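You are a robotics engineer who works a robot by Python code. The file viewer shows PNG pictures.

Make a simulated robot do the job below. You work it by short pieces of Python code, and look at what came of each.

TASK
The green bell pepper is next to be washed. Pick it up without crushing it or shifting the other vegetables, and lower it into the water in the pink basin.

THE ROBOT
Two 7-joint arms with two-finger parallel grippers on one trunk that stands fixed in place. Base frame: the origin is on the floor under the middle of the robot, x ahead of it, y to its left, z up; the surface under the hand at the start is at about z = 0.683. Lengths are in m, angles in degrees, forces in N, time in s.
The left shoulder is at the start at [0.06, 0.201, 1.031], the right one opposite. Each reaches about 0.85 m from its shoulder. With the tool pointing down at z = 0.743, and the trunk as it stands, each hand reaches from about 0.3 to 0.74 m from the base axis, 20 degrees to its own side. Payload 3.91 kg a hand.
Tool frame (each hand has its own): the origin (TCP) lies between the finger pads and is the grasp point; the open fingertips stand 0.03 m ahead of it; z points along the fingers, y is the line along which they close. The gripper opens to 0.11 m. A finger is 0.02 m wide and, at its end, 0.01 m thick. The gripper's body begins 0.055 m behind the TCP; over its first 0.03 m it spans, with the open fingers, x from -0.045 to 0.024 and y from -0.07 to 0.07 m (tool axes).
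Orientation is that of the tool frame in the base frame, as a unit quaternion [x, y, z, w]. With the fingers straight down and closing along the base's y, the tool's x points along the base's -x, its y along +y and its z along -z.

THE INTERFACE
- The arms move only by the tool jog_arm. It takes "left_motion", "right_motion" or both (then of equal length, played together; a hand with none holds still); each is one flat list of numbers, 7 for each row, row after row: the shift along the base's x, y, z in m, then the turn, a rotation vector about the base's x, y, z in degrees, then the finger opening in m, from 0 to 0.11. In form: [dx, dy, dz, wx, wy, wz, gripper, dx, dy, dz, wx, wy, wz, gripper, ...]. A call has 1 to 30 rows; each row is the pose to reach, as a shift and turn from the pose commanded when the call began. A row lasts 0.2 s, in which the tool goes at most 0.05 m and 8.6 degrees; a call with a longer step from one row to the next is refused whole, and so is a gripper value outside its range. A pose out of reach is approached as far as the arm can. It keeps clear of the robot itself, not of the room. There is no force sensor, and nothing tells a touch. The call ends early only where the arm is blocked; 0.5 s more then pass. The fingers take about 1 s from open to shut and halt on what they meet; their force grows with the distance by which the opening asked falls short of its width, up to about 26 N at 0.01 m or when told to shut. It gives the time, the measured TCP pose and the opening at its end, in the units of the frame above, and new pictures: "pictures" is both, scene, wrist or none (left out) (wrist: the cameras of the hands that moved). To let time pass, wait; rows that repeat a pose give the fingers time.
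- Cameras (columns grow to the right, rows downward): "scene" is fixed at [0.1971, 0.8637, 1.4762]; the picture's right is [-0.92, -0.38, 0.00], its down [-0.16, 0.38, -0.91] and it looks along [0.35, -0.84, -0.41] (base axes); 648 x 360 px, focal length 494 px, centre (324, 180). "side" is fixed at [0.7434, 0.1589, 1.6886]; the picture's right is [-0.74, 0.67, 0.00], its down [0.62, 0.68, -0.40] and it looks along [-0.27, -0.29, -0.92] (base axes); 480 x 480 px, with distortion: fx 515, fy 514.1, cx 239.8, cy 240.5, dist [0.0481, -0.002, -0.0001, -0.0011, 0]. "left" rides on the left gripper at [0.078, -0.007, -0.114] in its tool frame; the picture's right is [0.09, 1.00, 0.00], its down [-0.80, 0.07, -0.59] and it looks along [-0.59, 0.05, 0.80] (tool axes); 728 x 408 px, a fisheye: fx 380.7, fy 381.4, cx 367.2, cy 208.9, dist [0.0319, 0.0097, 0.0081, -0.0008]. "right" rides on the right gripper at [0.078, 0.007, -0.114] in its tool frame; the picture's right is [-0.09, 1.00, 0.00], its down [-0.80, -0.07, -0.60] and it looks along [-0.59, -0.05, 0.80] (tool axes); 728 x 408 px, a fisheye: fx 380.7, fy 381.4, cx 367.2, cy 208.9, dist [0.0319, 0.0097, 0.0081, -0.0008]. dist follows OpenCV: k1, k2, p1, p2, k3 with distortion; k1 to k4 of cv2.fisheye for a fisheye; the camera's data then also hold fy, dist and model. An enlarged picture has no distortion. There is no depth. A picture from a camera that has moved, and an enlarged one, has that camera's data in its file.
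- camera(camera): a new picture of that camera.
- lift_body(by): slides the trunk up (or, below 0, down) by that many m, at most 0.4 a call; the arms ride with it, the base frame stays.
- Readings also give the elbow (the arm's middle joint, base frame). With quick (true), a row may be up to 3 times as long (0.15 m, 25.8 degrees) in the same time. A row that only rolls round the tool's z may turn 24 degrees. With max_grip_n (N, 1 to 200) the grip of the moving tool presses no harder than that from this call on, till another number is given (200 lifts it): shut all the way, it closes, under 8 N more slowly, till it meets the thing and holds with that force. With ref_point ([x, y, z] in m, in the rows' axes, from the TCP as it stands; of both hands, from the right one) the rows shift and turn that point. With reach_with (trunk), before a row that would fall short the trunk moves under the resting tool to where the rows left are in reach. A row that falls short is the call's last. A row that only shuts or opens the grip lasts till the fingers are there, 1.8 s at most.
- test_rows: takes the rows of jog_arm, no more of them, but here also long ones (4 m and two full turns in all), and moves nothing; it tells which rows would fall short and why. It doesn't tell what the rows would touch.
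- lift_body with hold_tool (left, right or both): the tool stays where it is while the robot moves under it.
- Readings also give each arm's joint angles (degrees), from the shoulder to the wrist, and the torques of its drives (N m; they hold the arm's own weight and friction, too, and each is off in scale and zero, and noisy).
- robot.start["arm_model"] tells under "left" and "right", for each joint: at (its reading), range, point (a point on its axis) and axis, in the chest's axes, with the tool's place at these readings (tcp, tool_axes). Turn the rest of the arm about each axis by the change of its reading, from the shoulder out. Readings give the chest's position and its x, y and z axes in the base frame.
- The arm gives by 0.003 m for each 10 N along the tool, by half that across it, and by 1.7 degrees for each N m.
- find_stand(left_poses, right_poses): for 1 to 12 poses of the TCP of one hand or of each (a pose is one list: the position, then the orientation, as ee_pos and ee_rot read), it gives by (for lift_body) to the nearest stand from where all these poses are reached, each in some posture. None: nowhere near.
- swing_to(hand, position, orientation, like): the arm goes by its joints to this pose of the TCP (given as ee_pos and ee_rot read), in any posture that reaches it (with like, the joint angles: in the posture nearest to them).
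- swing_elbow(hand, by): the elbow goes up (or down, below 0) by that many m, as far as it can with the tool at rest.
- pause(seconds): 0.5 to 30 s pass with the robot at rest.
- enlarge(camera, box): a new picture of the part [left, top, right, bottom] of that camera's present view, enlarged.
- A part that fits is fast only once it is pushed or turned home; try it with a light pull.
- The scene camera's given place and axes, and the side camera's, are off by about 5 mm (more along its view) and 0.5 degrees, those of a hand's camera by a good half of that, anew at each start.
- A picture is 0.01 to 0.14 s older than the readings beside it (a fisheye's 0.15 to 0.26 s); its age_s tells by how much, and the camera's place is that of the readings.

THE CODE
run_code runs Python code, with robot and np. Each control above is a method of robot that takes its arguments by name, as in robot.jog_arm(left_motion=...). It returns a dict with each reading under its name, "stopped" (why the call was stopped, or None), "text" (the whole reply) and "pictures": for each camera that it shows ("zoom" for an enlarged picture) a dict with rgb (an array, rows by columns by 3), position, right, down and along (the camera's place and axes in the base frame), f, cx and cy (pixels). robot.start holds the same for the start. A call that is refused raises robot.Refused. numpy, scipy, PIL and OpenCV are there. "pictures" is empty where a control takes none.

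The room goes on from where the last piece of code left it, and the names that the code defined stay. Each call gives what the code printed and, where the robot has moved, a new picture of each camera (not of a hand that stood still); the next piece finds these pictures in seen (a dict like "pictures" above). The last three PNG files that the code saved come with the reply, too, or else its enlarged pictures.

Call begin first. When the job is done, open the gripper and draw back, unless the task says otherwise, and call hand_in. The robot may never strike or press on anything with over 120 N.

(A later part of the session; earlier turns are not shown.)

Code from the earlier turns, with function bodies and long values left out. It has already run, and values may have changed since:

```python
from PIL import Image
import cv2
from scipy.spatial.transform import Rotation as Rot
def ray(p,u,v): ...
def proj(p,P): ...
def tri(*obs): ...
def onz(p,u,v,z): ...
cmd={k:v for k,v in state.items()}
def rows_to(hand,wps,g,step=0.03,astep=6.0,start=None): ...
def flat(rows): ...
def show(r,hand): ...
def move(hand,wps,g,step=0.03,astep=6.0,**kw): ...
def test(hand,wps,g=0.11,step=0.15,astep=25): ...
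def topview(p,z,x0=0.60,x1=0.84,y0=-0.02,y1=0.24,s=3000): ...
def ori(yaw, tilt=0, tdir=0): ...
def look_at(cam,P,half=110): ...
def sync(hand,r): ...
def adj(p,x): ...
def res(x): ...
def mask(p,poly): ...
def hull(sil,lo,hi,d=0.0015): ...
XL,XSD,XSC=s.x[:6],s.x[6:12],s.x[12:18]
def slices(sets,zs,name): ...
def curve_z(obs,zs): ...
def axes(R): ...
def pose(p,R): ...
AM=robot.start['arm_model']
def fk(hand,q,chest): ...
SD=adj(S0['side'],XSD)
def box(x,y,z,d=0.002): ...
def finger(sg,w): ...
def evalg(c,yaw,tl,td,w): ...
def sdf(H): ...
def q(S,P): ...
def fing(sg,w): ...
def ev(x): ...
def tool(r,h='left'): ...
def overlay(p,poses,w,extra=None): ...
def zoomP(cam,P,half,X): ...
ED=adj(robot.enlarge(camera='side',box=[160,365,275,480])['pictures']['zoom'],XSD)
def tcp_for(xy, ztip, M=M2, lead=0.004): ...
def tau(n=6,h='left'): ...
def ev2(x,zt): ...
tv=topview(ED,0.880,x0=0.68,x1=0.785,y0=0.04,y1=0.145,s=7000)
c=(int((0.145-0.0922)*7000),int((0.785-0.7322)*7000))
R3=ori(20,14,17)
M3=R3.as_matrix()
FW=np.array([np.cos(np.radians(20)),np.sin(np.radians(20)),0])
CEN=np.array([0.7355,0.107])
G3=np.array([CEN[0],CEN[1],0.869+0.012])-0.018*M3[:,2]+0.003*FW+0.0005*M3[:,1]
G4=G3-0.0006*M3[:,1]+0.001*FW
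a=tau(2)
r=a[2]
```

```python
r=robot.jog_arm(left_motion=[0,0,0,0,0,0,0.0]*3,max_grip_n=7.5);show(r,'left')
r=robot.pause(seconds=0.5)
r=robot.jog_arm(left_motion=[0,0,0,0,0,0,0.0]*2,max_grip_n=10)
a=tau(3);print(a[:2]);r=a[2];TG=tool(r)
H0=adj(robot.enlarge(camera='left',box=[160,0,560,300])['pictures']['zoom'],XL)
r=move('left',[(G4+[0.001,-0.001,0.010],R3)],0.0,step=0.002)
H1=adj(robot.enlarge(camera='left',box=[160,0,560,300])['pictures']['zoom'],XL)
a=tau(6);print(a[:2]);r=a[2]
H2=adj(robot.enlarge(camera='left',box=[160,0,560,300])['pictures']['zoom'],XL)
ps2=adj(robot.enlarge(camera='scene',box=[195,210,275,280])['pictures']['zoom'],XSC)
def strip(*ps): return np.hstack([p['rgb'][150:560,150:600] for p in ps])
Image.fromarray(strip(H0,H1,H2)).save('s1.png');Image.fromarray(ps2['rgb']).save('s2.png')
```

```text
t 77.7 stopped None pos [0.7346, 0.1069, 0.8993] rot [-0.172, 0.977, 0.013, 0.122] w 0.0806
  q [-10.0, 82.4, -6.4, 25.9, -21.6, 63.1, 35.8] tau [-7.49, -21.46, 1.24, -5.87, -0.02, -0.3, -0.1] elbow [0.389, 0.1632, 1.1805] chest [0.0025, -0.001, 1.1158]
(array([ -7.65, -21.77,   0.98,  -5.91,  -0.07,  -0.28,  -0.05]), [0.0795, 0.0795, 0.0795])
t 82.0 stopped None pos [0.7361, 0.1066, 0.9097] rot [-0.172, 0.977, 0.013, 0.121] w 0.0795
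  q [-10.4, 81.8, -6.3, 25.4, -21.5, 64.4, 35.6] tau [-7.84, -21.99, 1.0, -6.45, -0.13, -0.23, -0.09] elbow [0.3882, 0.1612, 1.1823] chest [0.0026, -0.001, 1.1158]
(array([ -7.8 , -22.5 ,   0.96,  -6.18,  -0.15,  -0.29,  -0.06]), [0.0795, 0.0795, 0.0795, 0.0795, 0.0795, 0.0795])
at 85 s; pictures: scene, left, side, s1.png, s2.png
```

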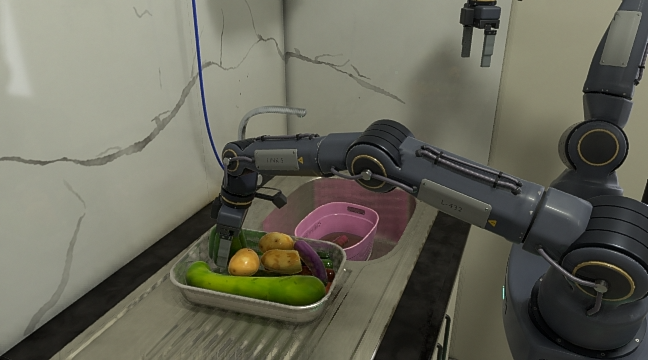

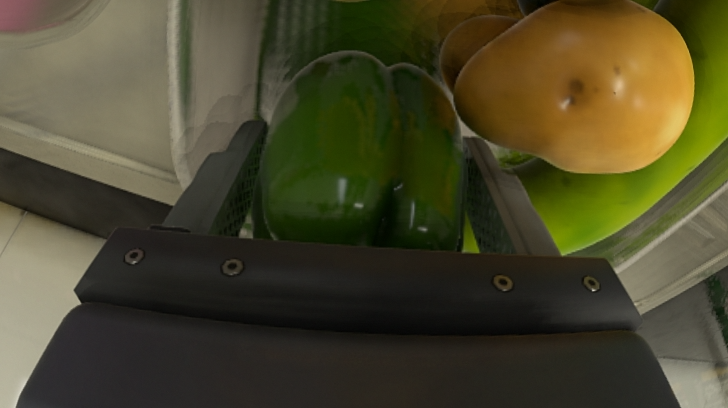

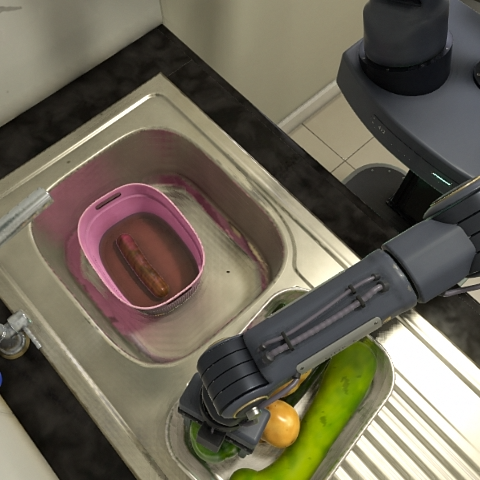

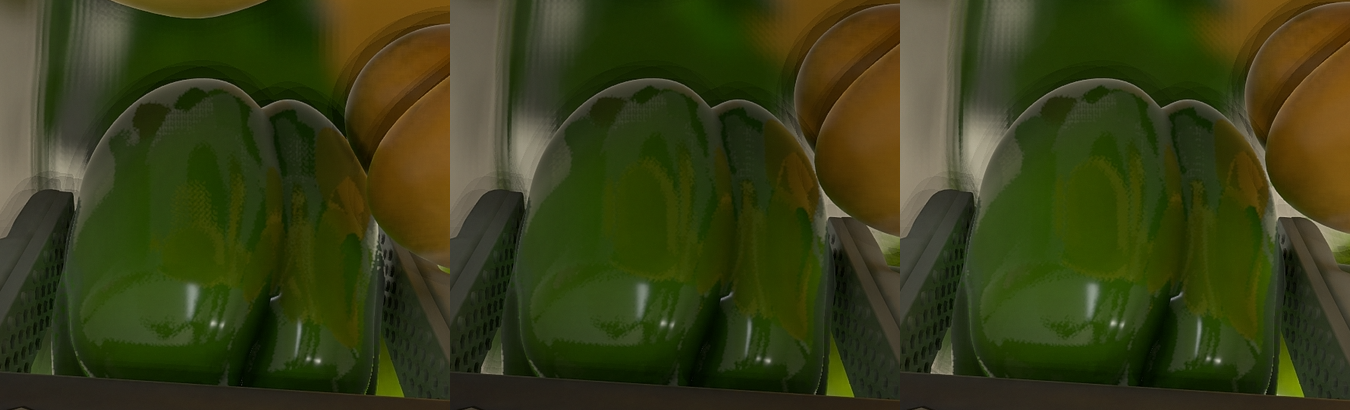

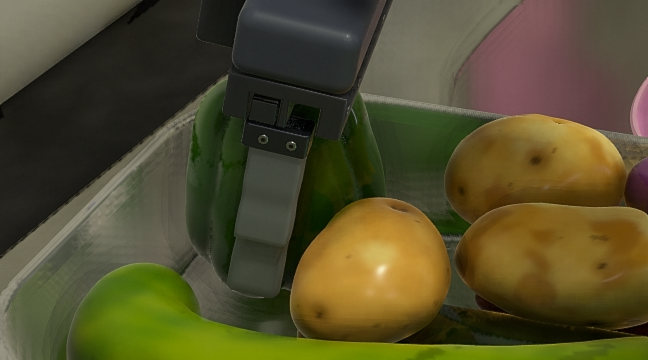

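```python
wp=[(G4+[0.002,-0.003,0.04],R3),(G4+[-0.003,-0.006,0.105],R3)]
test('left',wp)
r=move('left',wp,0.0,step=0.006)
r=robot.pause(seconds=0.5);show(r,'left')
H3=adj(robot.enlarge(camera='left',box=[160,0,560,300])['pictures']['zoom'],XL)
ps2=adj(robot.enlarge(camera='scene',box=[170,140,330,300])['pictures']['zoom'],XSC)
Image.fromarray(strip(H0,H3)).save('s1.png');Image.fromarray(ps2['rgb']).save('s2.png')
```

```text
every row is in reach
t 89.0 stopped None pos [0.7307, 0.1012, 1.0028] rot [-0.172, 0.977, 0.013, 0.121] w 0.0795
  q [-13.6, 75.5, -6.2, 22.1, -20.8, 74.5, 34.3] tau [-7.73, -22.73, 0.79, -6.22, -0.19, -0.36, -0.02] elbow [0.375, 0.154, 1.2236] chest [0.0026, -0.001, 1.1158]
t 89.5 stopped None pos [0.7307, 0.1014, 1.0029] rot [-0.172, 0.977, 0.013, 0.121] w 0.0795
  q [-13.6, 75.4, -6.2, 22.3, -20.8, 74.4, 34.3] tau [-7.69, -22.15, 0.8, -6.33, -0.16, -0.32, -0.05] elbow [0.375, 0.154, 1.2236] chest [0.0026, -0.001, 1.1158]
at 90 s; pictures: scene, left, side, s1.png, s2.png
```

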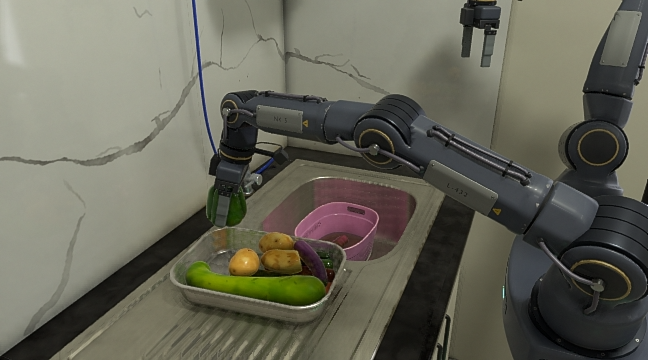

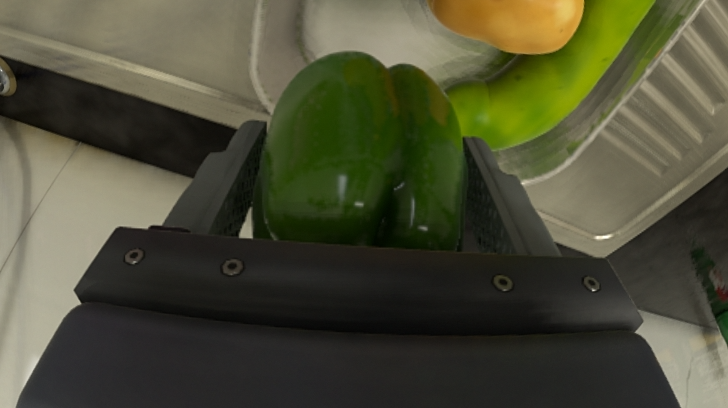

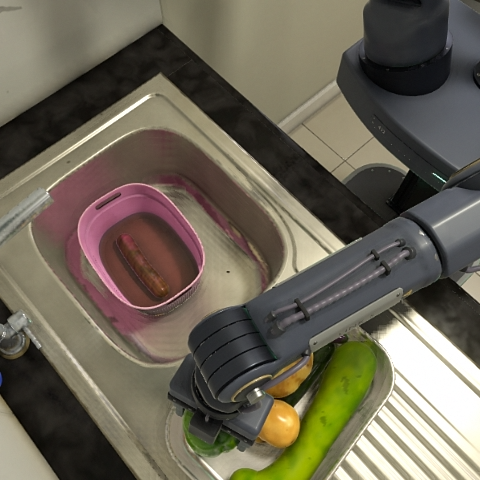

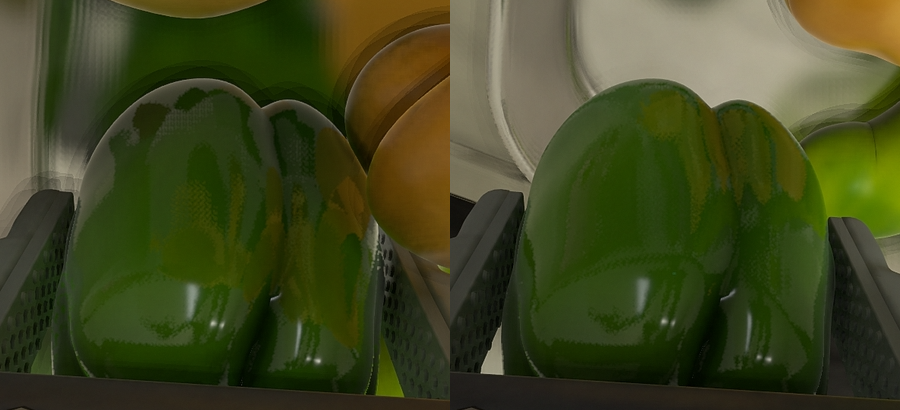

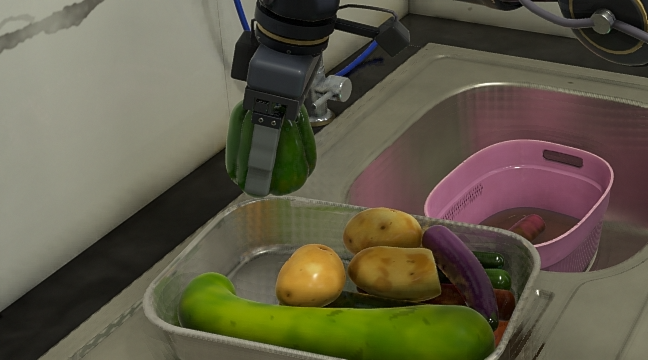

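```python
RP=ori(-4,13,-25);MP=RP.as_matrix()
gG,MGr=TG
# pepper's widest-level centre and base in the tool frame, as gripped
cw=np.array([0.7355,0.1072,0.879]);cb=np.array([0.7365,0.106,0.853])
cw_t=MGr.T@(cw-gG);cb_t=MGr.T@(cb-gG);print(cw_t,cb_t)
target=np.array([0.5825,-0.238,0.667+0.026])
GP=target-MP@cw_t;print(GP);wr=GP-0.205*MP[:,2];print(wr,np.hypot(wr[0]-0.06,wr[1]-0.2))
wp=[([0.69,-0.01,1.0],ori(12,13.5,2)),([0.625,-0.13,0.99],ori(2,13,-15)),([GP[0]+0.005,GP[1]+0.005,0.975],RP)]
t=test('left',wp)
if 'every row' in t['text']:
    r=move('left',wp,0.0,step=0.014,astep=2)
    r=robot.pause(seconds=0.5);show(r,'left')
    H3=adj(robot.enlarge(camera='left',box=[160,0,560,300])['pictures']['zoom'],XL)
    Image.fromarray(strip(H0,H3)).save('s1.png')
```

```text
[0.00389154 0.00045286 0.01984316] [ 0.00965883 -0.00064407  0.04521982]
[ 0.58221678 -0.23679564  0.71318835]
[ 0.54042243 -0.21730662  0.91293421] 0.6363572317274389
every row is in reach
t 95.5 stopped None pos [0.5854, -0.2319, 0.9753] rot [0.033, 0.993, -0.046, 0.106] w 0.0795
  q [-40.0, 86.1, 1.1, 24.2, -21.0, 70.6, 41.4] tau [-5.48, -23.27, 1.29, -6.0, -0.07, -0.38, -0.11] elbow [0.3168, 0.0035, 1.2145] chest [0.0029, -0.0015, 1.1164]
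t 96.0 stopped None pos [0.5855, -0.2317, 0.9754] rot [0.033, 0.993, -0.046, 0.106] w 0.0795
  q [-40.0, 86.1, 1.1, 24.2, -21.0, 70.6, 41.4] tau [-5.98, -22.89, 1.05, -6.22, -0.1, -0.3, -0.06] elbow [0.3168, 0.0035, 1.2145] chest [0.0029, -0.0015, 1.1164]
at 96 s; pictures: scene, left, side, s1.png
```

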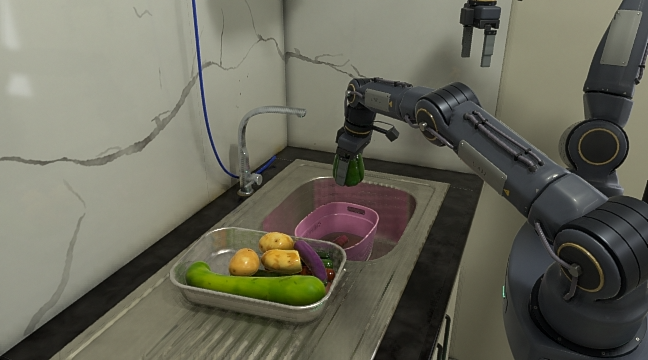

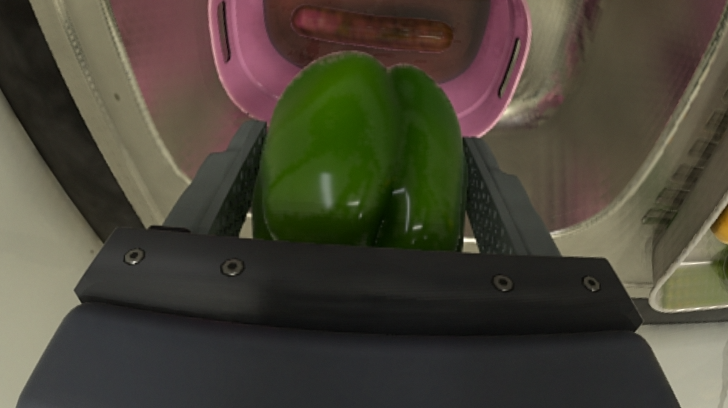

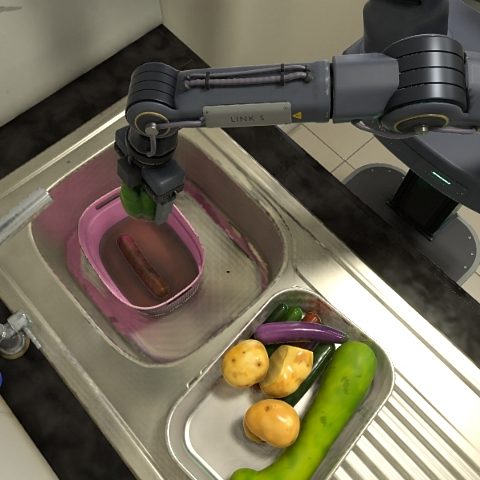

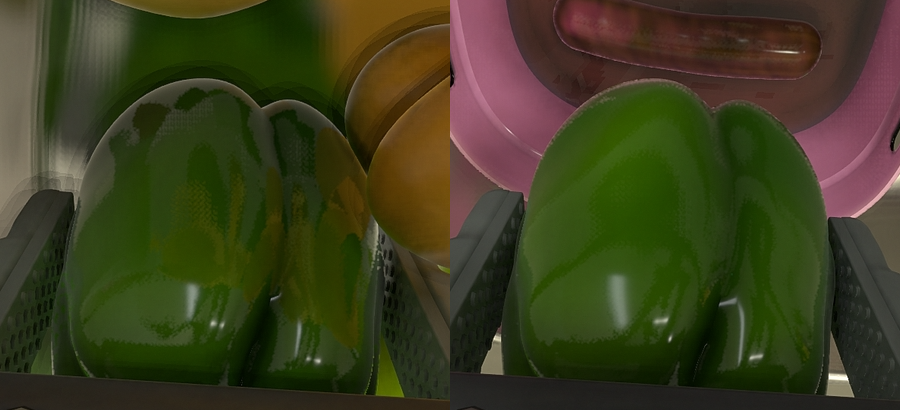

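```python
r=robot.lift_body(by=-0.07);show(r,'left')
r=robot.lift_body(by=-0.06);show(r,'left')
r=robot.pause(seconds=0.5);sync('left',r);sync('right',r)
test('left',[(GP+[0.006,0,0.12],RP),(GP+[0.003,0,0.05],RP),(GP+[0,0,-0.004],RP)])
H3=adj(robot.enlarge(camera='left',box=[160,0,560,300])['pictures']['zoom'],XL)
pd=adj(robot.enlarge(camera='side',box=[60,140,260,340])['pictures']['zoom'],XSD)
ps2=adj(robot.enlarge(camera='scene',box=[280,140,440,280])['pictures']['zoom'],XSC)
```

```text
t 97.4 stopped None pos [0.585, -0.2313, 0.9048] rot [0.033, 0.993, -0.046, 0.106] w 0.0795
  q [-39.8, 86.3, 2.1, 23.9, -22.0, 70.8, 41.6] tau [-6.1, -23.4, 0.89, -6.24, -0.19, -0.38, -0.04] elbow [0.3196, 0.0086, 1.142] chest [0.0016, -0.0033, 1.0484]
t 98.7 stopped None pos [0.5869, -0.2323, 0.8461] rot [0.033, 0.993, -0.046, 0.106] w 0.0795
  q [-39.9, 86.4, 1.9, 23.5, -21.8, 71.1, 41.4] tau [-5.7, -22.34, 1.0, -6.29, -0.11, -0.38, -0.02] elbow [0.3187, 0.0042, 1.0811] chest [0.0013, -0.0023, 0.9862]
every row is in reach
at 99 s; pictures: scene, right, left, side, 217_zoom.png, 218_zoom.png, 219_zoom.png
```

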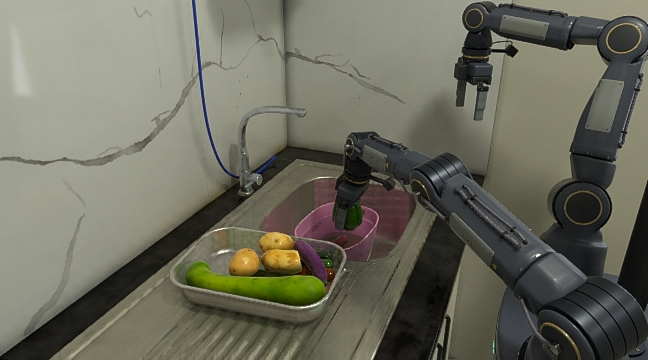

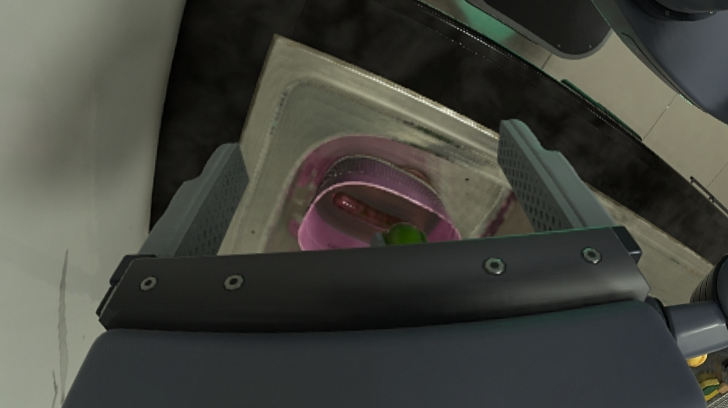

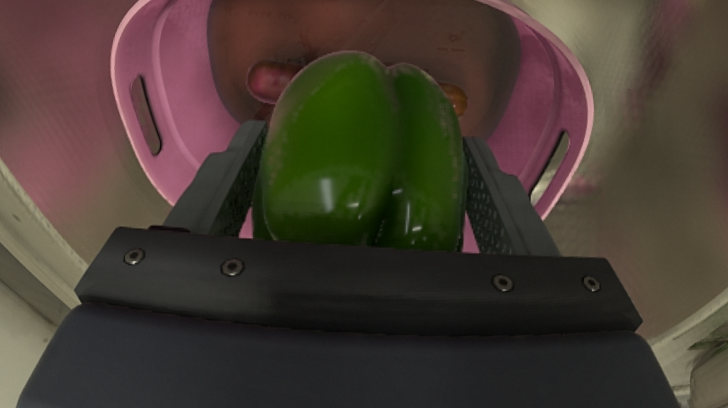

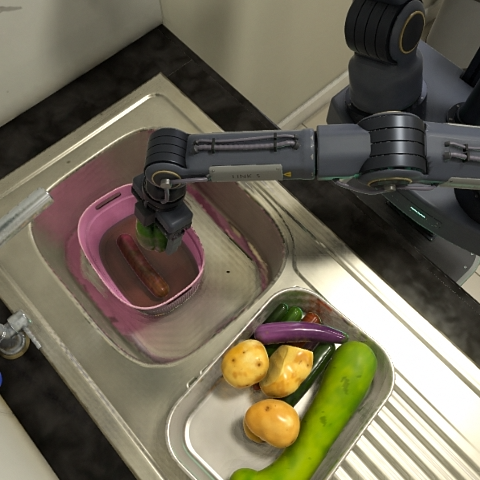

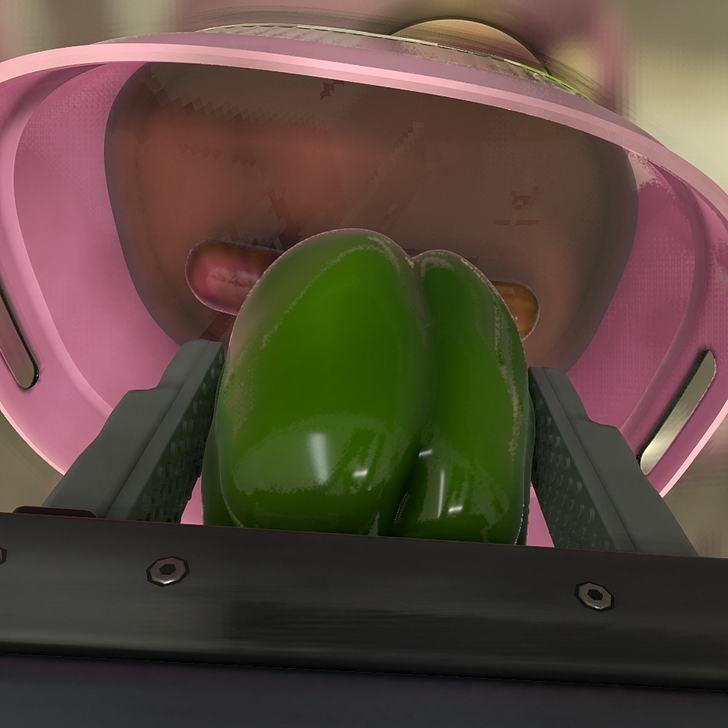

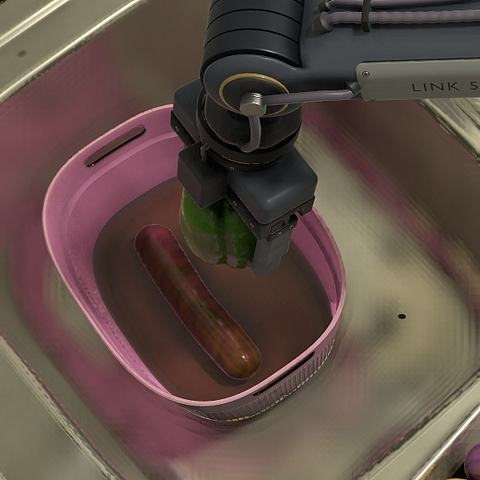

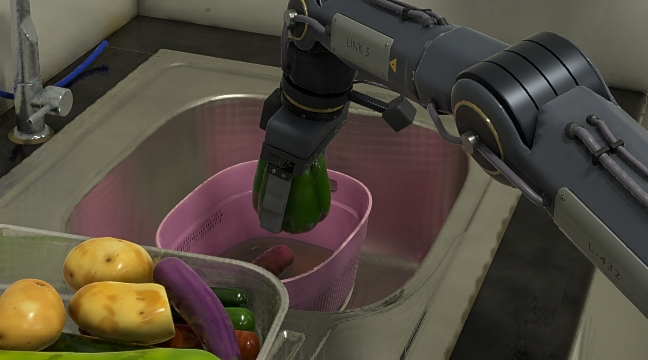

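```python
print('rim inner',np.array([onz(H3,u,v,0.782) for u,v in [(60,72),(150,62),(250,68),(350,82),(450,99),(550,121),(630,148)]]))
print('carrot near edge',[onz(H3,u,v,0.685) for u,v in [(215,239),(270,246),(500,280)]])
print('sink near edge',[tri((ps2,*a),(SD,*b)) for a,b in []])
print([onz(ps2,u,v,0.853) for u,v in [(468,170),(455,210),(430,255),(400,290)]])
base=tau(3);print(base[:2])
r=move('left',[(GP+[0.006,0,0.12],RP),(GP+[0.004,0,0.048],RP)],0.0,step=0.007)
a=tau(3);print(a[:2]);r=a[2];show(r,'left')
H3=adj(robot.enlarge(camera='left',box=[160,0,560,300])['pictures']['zoom'],XL)
pd=adj(robot.enlarge(camera='side',box=[80,170,240,330])['pictures']['zoom'],XSD)
ps2=adj(robot.enlarge(camera='scene',box=[290,170,430,280])['pictures']['zoom'],XSC)
```

```text
rim inner [[ 0.5262 -0.3128  0.782 ]
 [ 0.5235 -0.2898  0.782 ]
 [ 0.524  -0.2661  0.782 ]
 [ 0.5261 -0.2429  0.782 ]
 [ 0.5287 -0.2195  0.782 ]
 [ 0.5324 -0.1958  0.782 ]
 [ 0.5373 -0.1758  0.782 ]]
carrot near edge [array([ 0.6139, -0.3224,  0.685 ]), array([ 0.6159, -0.2965,  0.685 ]), array([ 0.6263, -0.1884,  0.685 ])]
sink near edge []
[array([ 0.4165, -0.3124,  0.853 ]), array([ 0.4094, -0.2248,  0.853 ]), array([ 0.4111, -0.1338,  0.853 ]), array([ 0.4209, -0.0667,  0.853 ])]
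(array([ -6.02, -22.79,   1.15,  -6.27,  -0.09,  -0.31,  -0.06]), [0.0795, 0.0795, 0.0795])
t 103.7 stopped None pos [0.5857, -0.2346, 0.7608] rot [0.037, 0.993, -0.044, 0.104] w 0.0795
  q [-38.2, 93.9, 1.1, 23.3, -22.0, 63.8, 41.9] tau [-5.81, -22.94, 1.23, -6.12, -0.05, -0.29, -0.09] elbow [0.3232, -0.0029, 1.0401] chest [0.0014, -0.0023, 0.9862]
(array([ -6.04, -23.18,   1.1 ,  -6.11,  -0.1 ,  -0.29,  -0.06]), [0.0795, 0.0795, 0.0795])
t 105.2 stopped None pos [0.5857, -0.2348, 0.761] rot [0.037, 0.993, -0.044, 0.104] w 0.0795
  q [-38.2, 93.9, 1.1, 23.3, -22.0, 63.8, 41.9] tau [-5.99, -22.99, 1.09, -6.1, -0.1, -0.29, -0.05] elbow [0.3232, -0.0029, 1.0401] chest [0.0013, -0.0023, 0.9861]
at 105 s; pictures: scene, left, side, 228_zoom.png, 229_zoom.png, 230_zoom.png
```

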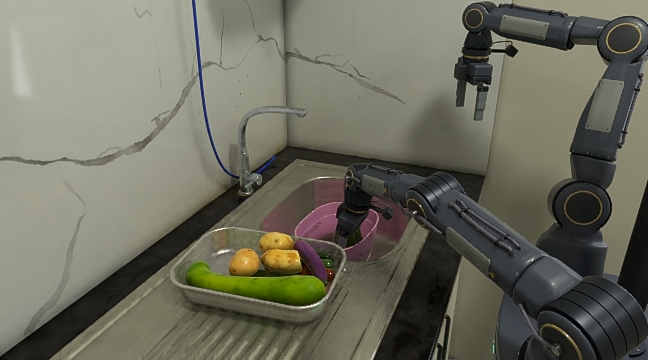

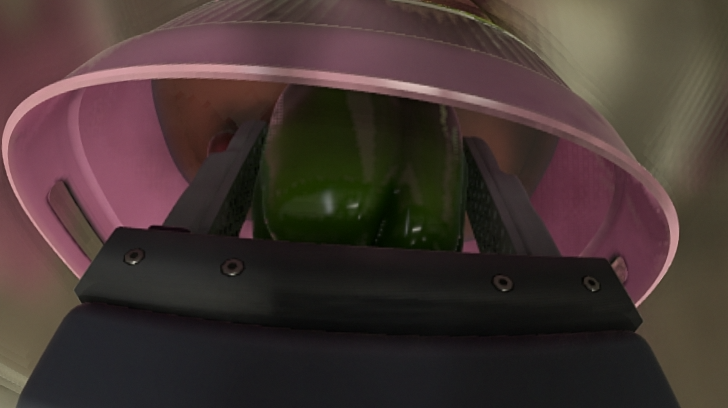

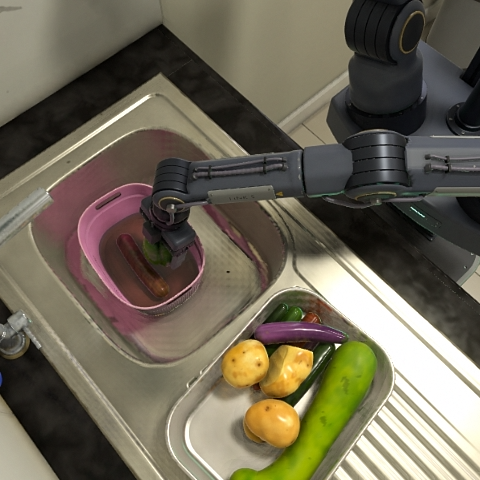

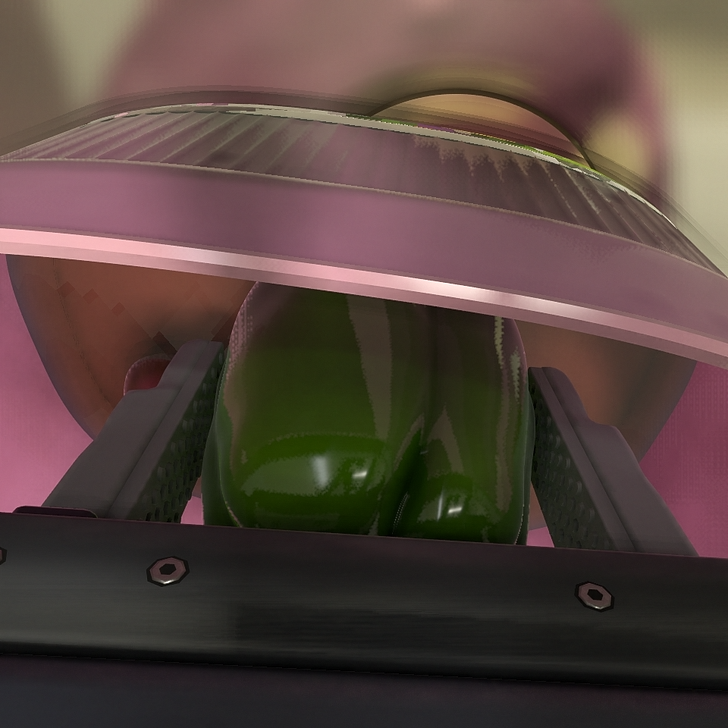

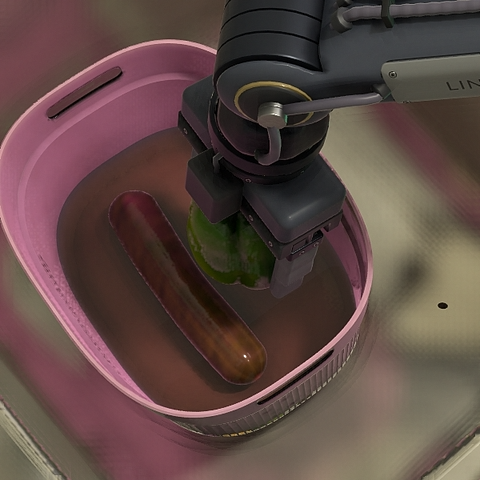

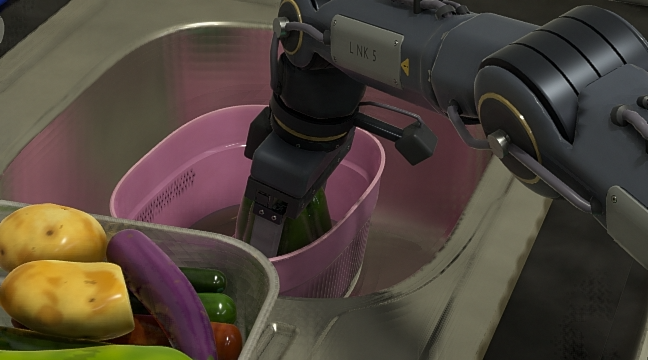

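```python
print('pepper edge',[onz(pd,u,v,0.741) for u,v in [(188,235),(197,263),(215,281),(250,288)]])
print('carrot edge',[onz(pd,u,v,0.686) for u,v in [(160,205),(188,255),(210,283),(240,318)]])
carrot0=pd
r=move('left',[(GP+[0.001,-0.001,0.03],RP),(GP+[0.0005,-0.001,0.014],RP)],0.0,step=0.003)
a=tau(3);print(a[:2]);r=a[2];show(r,'left')
H3=adj(robot.enlarge(camera='left',box=[160,0,560,300])['pictures']['zoom'],XL)
pd=adj(robot.enlarge(camera='side',box=[80,170,240,330])['pictures']['zoom'],XSD)
ps2=adj(robot.enlarge(camera='scene',box=[290,170,430,280])['pictures']['zoom'],XSC)
```

```text
pepper edge [array([ 0.6191, -0.2596,  0.741 ]), array([ 0.627 , -0.2398,  0.741 ]), array([ 0.6261, -0.2218,  0.741 ]), array([ 0.6122, -0.2026,  0.741 ])]
carrot edge [array([ 0.6125, -0.3154,  0.686 ]), array([ 0.6213, -0.2719,  0.686 ]), array([ 0.6229, -0.2451,  0.686 ]), array([ 0.6236, -0.211 ,  0.686 ])]
t 108.1 stopped None pos [0.5821, -0.2357, 0.7269] rot [0.037, 0.993, -0.044, 0.104] w 0.0793
  q [-37.7, 97.1, 0.7, 22.8, -22.1, 61.0, 42.3] tau [-5.75, -22.28, 1.03, -6.07, -0.11, -0.27, -0.07] elbow [0.3234, -0.0074, 1.017] chest [0.0013, -0.0023, 0.9862]
(array([ -5.95, -22.83,   1.05,  -5.83,  -0.08,  -0.26,  -0.05]), [0.0793, 0.0793, 0.0793])
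t 109.6 stopped None pos [0.5821, -0.2359, 0.727] rot [0.037, 0.993, -0.044, 0.104] w 0.0793
  q [-37.7, 97.1, 0.7, 22.7, -22.1, 61.1, 42.3] tau [-5.92, -22.71, 1.03, -5.8, -0.1, -0.24, -0.05] elbow [0.3234, -0.0074, 1.017] chest [0.0013, -0.0023, 0.9861]
at 110 s; pictures: scene, left, side, 236_zoom.png, 237_zoom.png, 238_zoom.png
```

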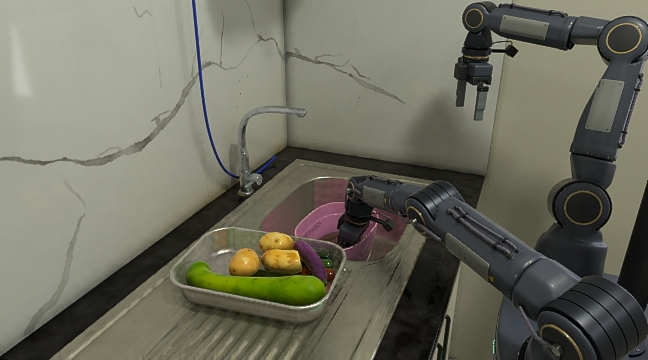

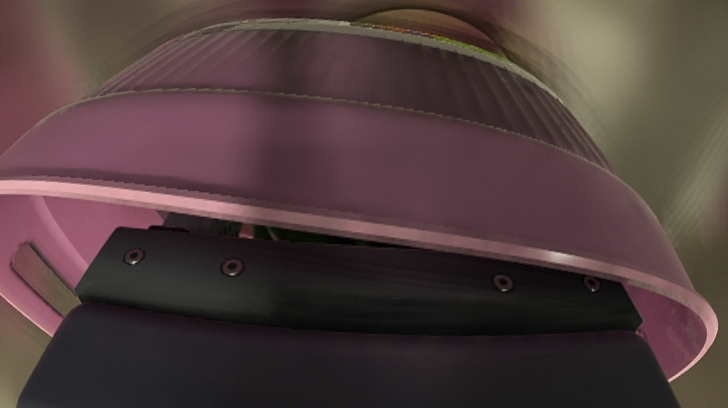

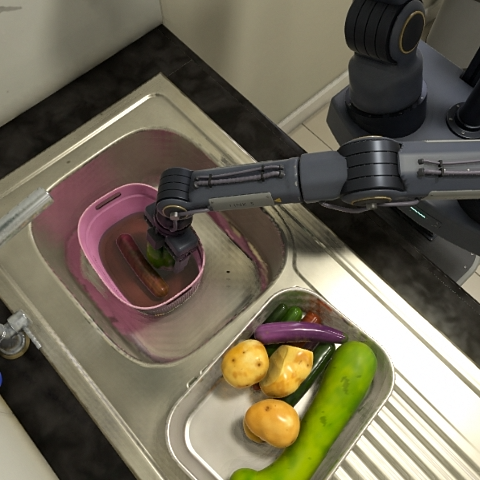

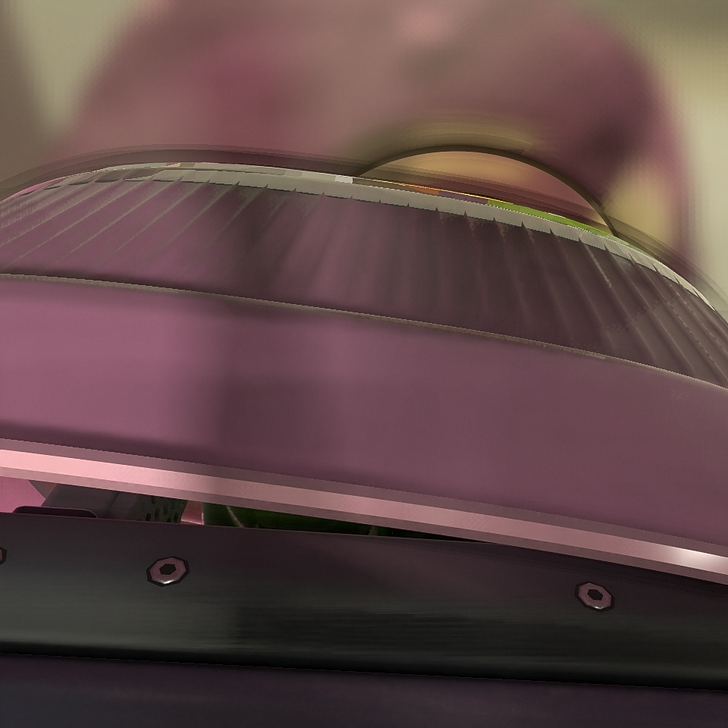

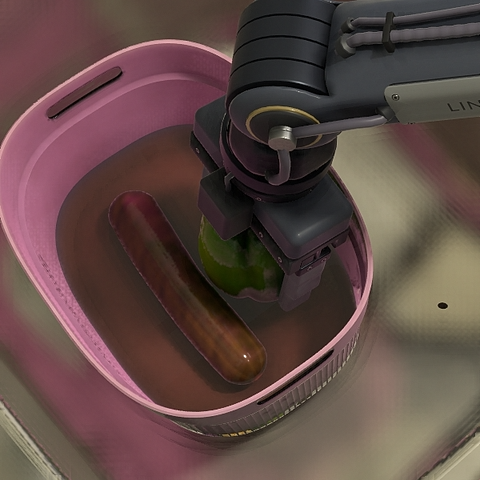

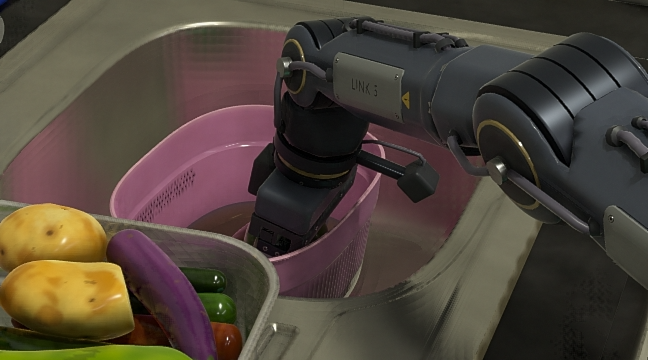

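```python
for dz in (0.011,0.008,0.005,0.002,-0.001):
    rows=rows_to('left',[(GP+[0.0005,-0.001,dz],RP)],0.0,step=0.0016)
    r=robot.jog_arm(left_motion=flat(rows));cmd['left']=(GP+[0.0005,-0.001,dz],RP)
    a=tau(3);r=a[2];print(dz,r['left_ee_pos'],a[:2])
    if a[0][1]>-21.3 or a[0][3]>-5.2: break
pd=adj(robot.enlarge(camera='side',box=[80,170,240,330])['pictures']['zoom'],XSD)
ps2=adj(robot.enlarge(camera='scene',box=[290,170,430,280])['pictures']['zoom'],XSC)
```

```text
0.011 [0.5808, -0.237, 0.7246] (array([ -5.87, -22.61,   1.04,  -5.9 ,  -0.08,  -0.23,  -0.07]), [0.0793, 0.0793, 0.0793])
0.008 [0.5805, -0.2369, 0.7228] (array([ -4.56, -20.17,   0.66,  -4.73,  -0.14,  -0.13,  -0.05]), [0.0793, 0.0793, 0.0793])
at 114 s; pictures: scene, left, side, 248_zoom.png, 249_zoom.png
```

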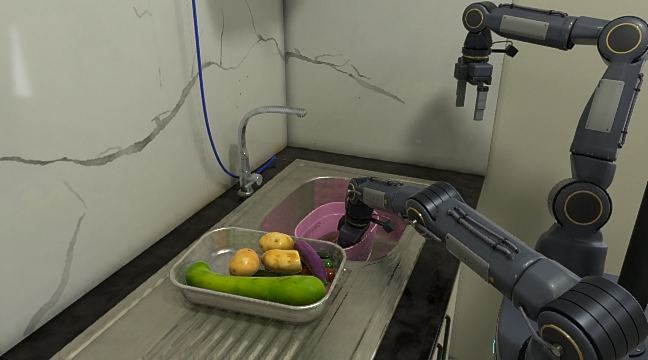

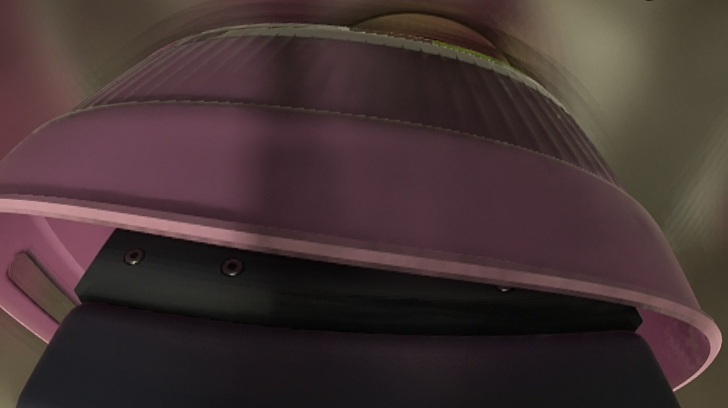

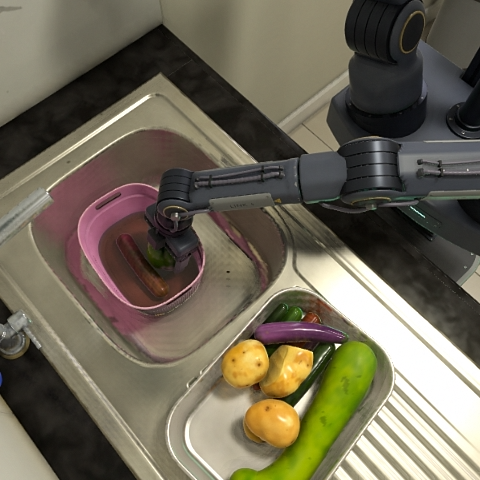

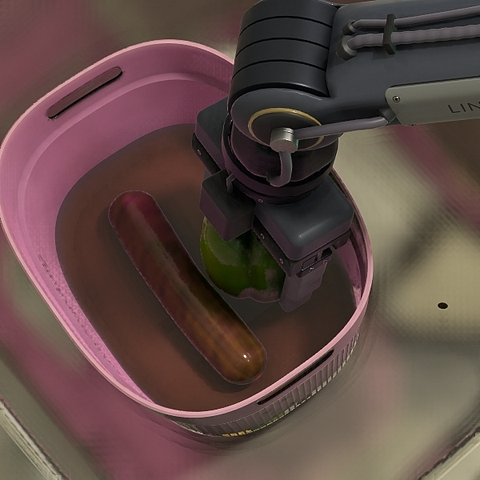

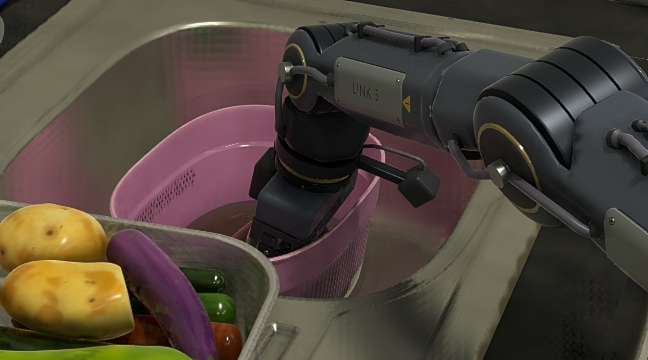

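```python
def jac_at(r,P):
    m=AM['left'];qq=r['left_joint angles'];pts=[np.array(p,float) for p in m['point']];axs=[np.array(a,float)/np.linalg.norm(a) for a in m['axis']]
    for i in range(7):
        R=Rot.from_rotvec(axs[i]*np.radians(qq[i]-m['at'][i])).as_matrix();o=pts[i]
        for j in range(i+1,7): pts[j]=o+R@(pts[j]-o);axs[j]=R@axs[j]
    ch=np.array(r['chest position'])
    return np.array([np.cross(a,P-(p+ch)) for a,p in zip(axs,pts)])
a=tau(8);print(a[:2]);r=a[2]
dt=a[0]-np.array([-6.02,-23.0,1.1,-6.15,-0.10,-0.30,-0.06])
g,M=tool(r)
sig=np.array([0.12,0.2,0.08,0.1,0.03,0.03,0.02])
for nm,P in (('base',g+M@cb_t),('base near',g+M@cb_t+[-0.028,0,0.004]),('base far',g+M@cb_t+[0.028,0,0.004]),('base +y',g+M@cb_t+[0,0.025,0]),('base -y',g+M@cb_t+[0,-0.025,0]),('body+y',g+M@[0.024,0.05,-0.06]),('body-y',g+M@[0.024,-0.05,-0.06])):
    J=jac_at(r,P);Fh,rs,_,_=np.linalg.lstsq(-J/sig[:,None],dt/sig,rcond=None);print(nm,P.round(3),Fh.round(2),rs.round(1))
pd=adj(robot.enlarge(camera='side',box=[125,215,205,295])['pictures']['zoom'],XSD)
pr=robot.enlarge(camera='right',box=[310,150,470,250])
```

```text
(array([ -4.75, -20.25,   0.79,  -4.74,  -0.1 ,  -0.16,  -0.05]), [0.0793, 0.0793, 0.0793, 0.0793, 0.0793, 0.0793, 0.0793, 0.0793])
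base [ 0.581 -0.241  0.677] [-0.57 -0.1   4.76] [6.3]
base near [ 0.553 -0.241  0.681] [-0.11 -0.15  4.69] [18.6]
base far [ 0.609 -0.241  0.681] [-1.05 -0.02  4.79] [1.1]
base +y [ 0.581 -0.216  0.677] [-0.48 -0.5   4.66] [1.1]
base -y [ 0.581 -0.266  0.677] [-0.68  0.32  4.82] [16.2]
body+y [ 0.549 -0.18   0.772] [ 0.32 -1.66  4.3 ] [2.1]
body-y [ 0.541 -0.279  0.78 ] [-0.44  0.49  4.56] [58.]
at 118 s; pictures: scene, side, 259_zoom.png, 260_zoom.png
```

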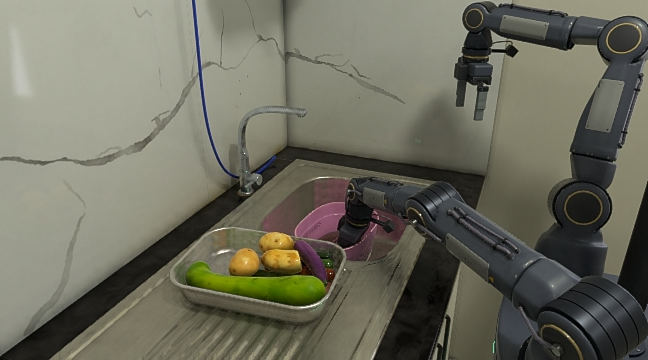

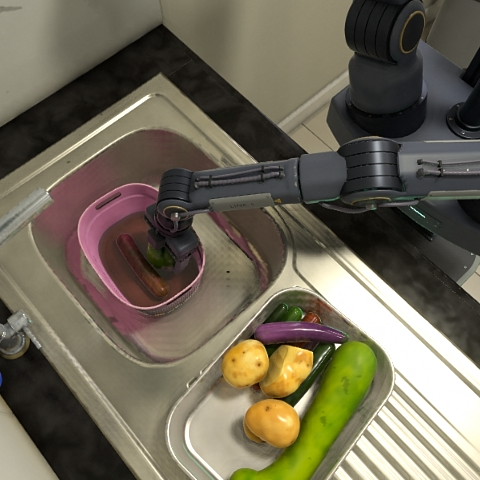

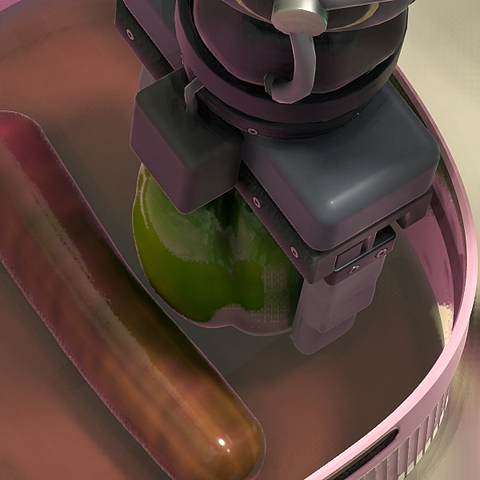

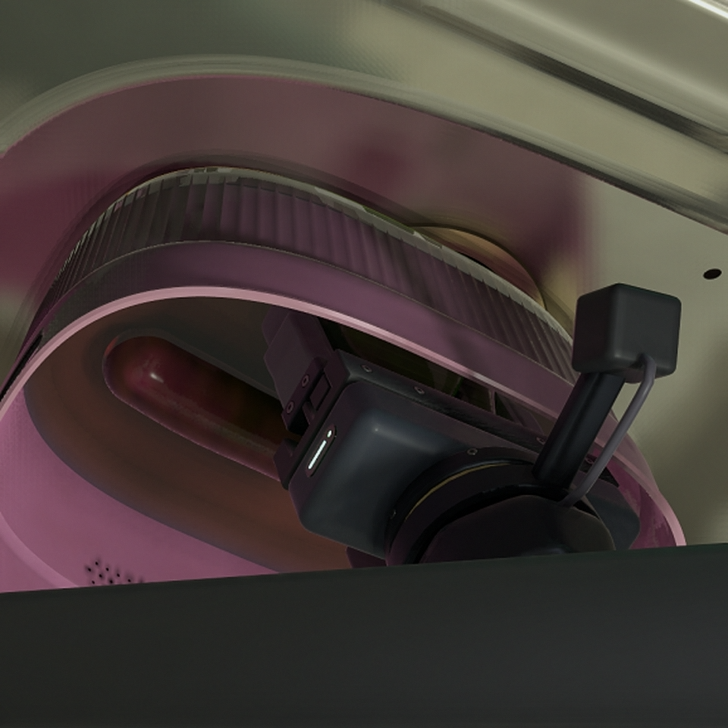

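```python
r=move('left',[(GP+[0.001,-0.001,0.009],RP)],0.0,step=0.002)
rows=[]
for w in (0.080,0.083,0.086,0.089,0.093,0.097,0.10): rows+= [0,0,0,0,0,0,w]
r=robot.jog_arm(left_motion=rows);show(r,'left')
a=tau(4);print(a[:2]);r=a[2]
pd=adj(robot.enlarge(camera='side',box=[125,215,205,295])['pictures']['zoom'],XSD)
```

```text
t 118.5 stopped None pos [0.5821, -0.2375, 0.7235] rot [0.036, 0.993, -0.043, 0.105] w 0.0793
  q [-37.7, 97.9, 0.6, 22.0, -22.1, 61.1, 42.3] tau [-4.7, -20.7, 1.01, -5.29, -0.04, -0.29, -0.11] elbow [0.3256, -0.0052, 1.0117] chest [0.0011, -0.0023, 0.9861]
t 120.7 stopped None pos [0.5815, -0.2377, 0.7219] rot [0.034, 0.993, -0.041, 0.102] w 0.1005
  q [-37.7, 98.7, 0.7, 20.4, -22.0, 62.2, 42.0] tau [-5.99, -21.66, 1.03, -5.69, -0.05, -0.14, -0.05] elbow [0.3243, -0.0081, 1.008] chest [0.0012, -0.0023, 0.9861]
(array([ -5.66, -22.07,   0.96,  -5.54,  -0.06,  -0.21,  -0.06]), [0.1005, 0.1005, 0.1005, 0.1005])
at 123 s; pictures: scene, left, side, 268_zoom.png
```

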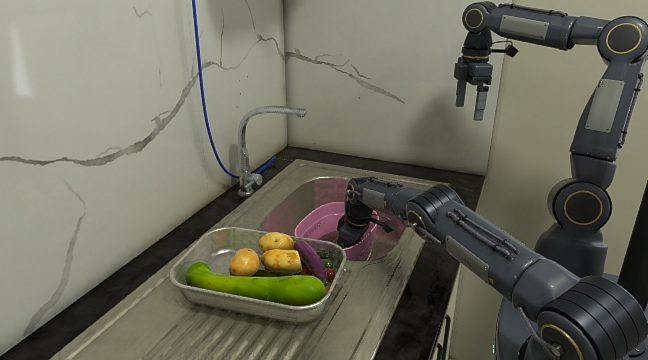

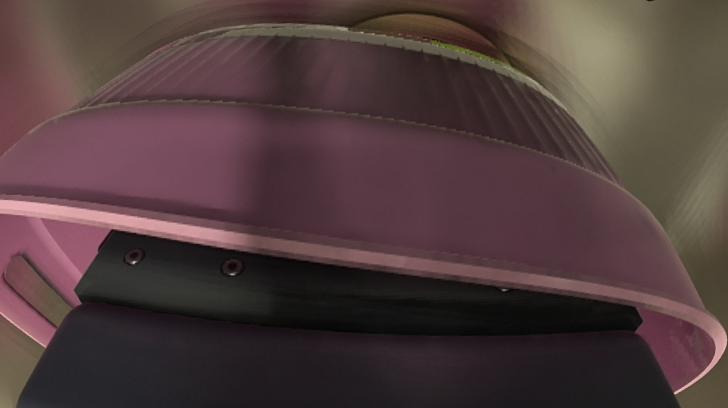

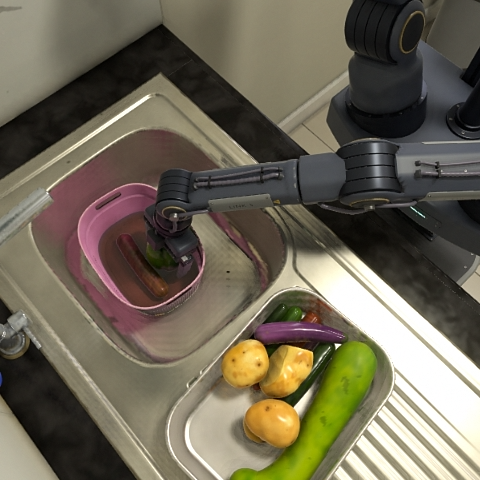

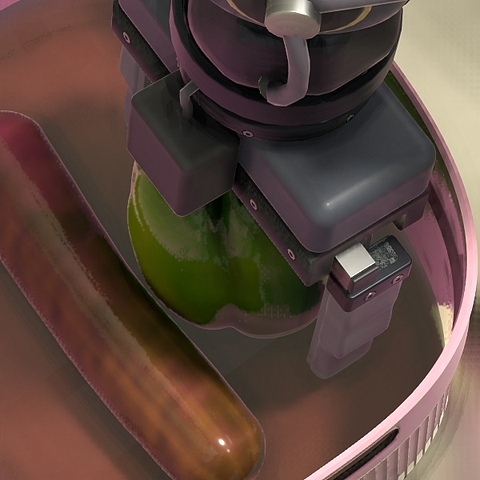

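```python
wp=[(GP+[0.001,0.001,0.05],RP),(GP+[0.0,0.006,0.11],RP),(GP+[-0.02,0.02,0.17],RP)]
t=test('left',wp)
r=move('left',wp,0.10,step=0.008)
wp=[([0.52,-0.17,0.97],ori(-10,3,-25))]
t=test('left',wp)
if 'every row' in t['text']: r=move('left',wp,0.11,step=0.02)
r=robot.pause(seconds=2)
pl=adj(robot.enlarge(camera='left',box=[150,0,500,260])['pictures']['zoom'],XL)
pd=adj(robot.enlarge(camera='side',box=[50,160,230,340])['pictures']['zoom'],XSD)
```

```text
every row is in reach
t 127.9 stopped None pos [0.5611, -0.2164, 0.8836] rot [0.034, 0.993, -0.041, 0.102] w 0.1005
  q [-41.5, 75.9, 0.6, 38.1, -20.8, 68.3, 43.6] tau [-5.18, -20.04, 1.45, -5.92, -0.06, -0.15, -0.09] elbow [0.3076, 0.0273, 1.1411] chest [0.0012, -0.0022, 0.9862]
every row is in reach
t 129.6 stopped None pos [0.5186, -0.1689, 0.9713] rot [0.087, 0.996, -0.01, 0.026] w 0.1099
  q [-41.4, 64.7, 3.0, 42.2, -18.4, 84.2, 36.0] tau [-4.88, -18.17, 1.66, -5.55, 0.03, 0.03, -0.1] elbow [0.2908, 0.0601, 1.1911] chest [0.0011, -0.002, 0.9861]
at 132 s; pictures: scene, left, side, 275_zoom.png, 276_zoom.png
```

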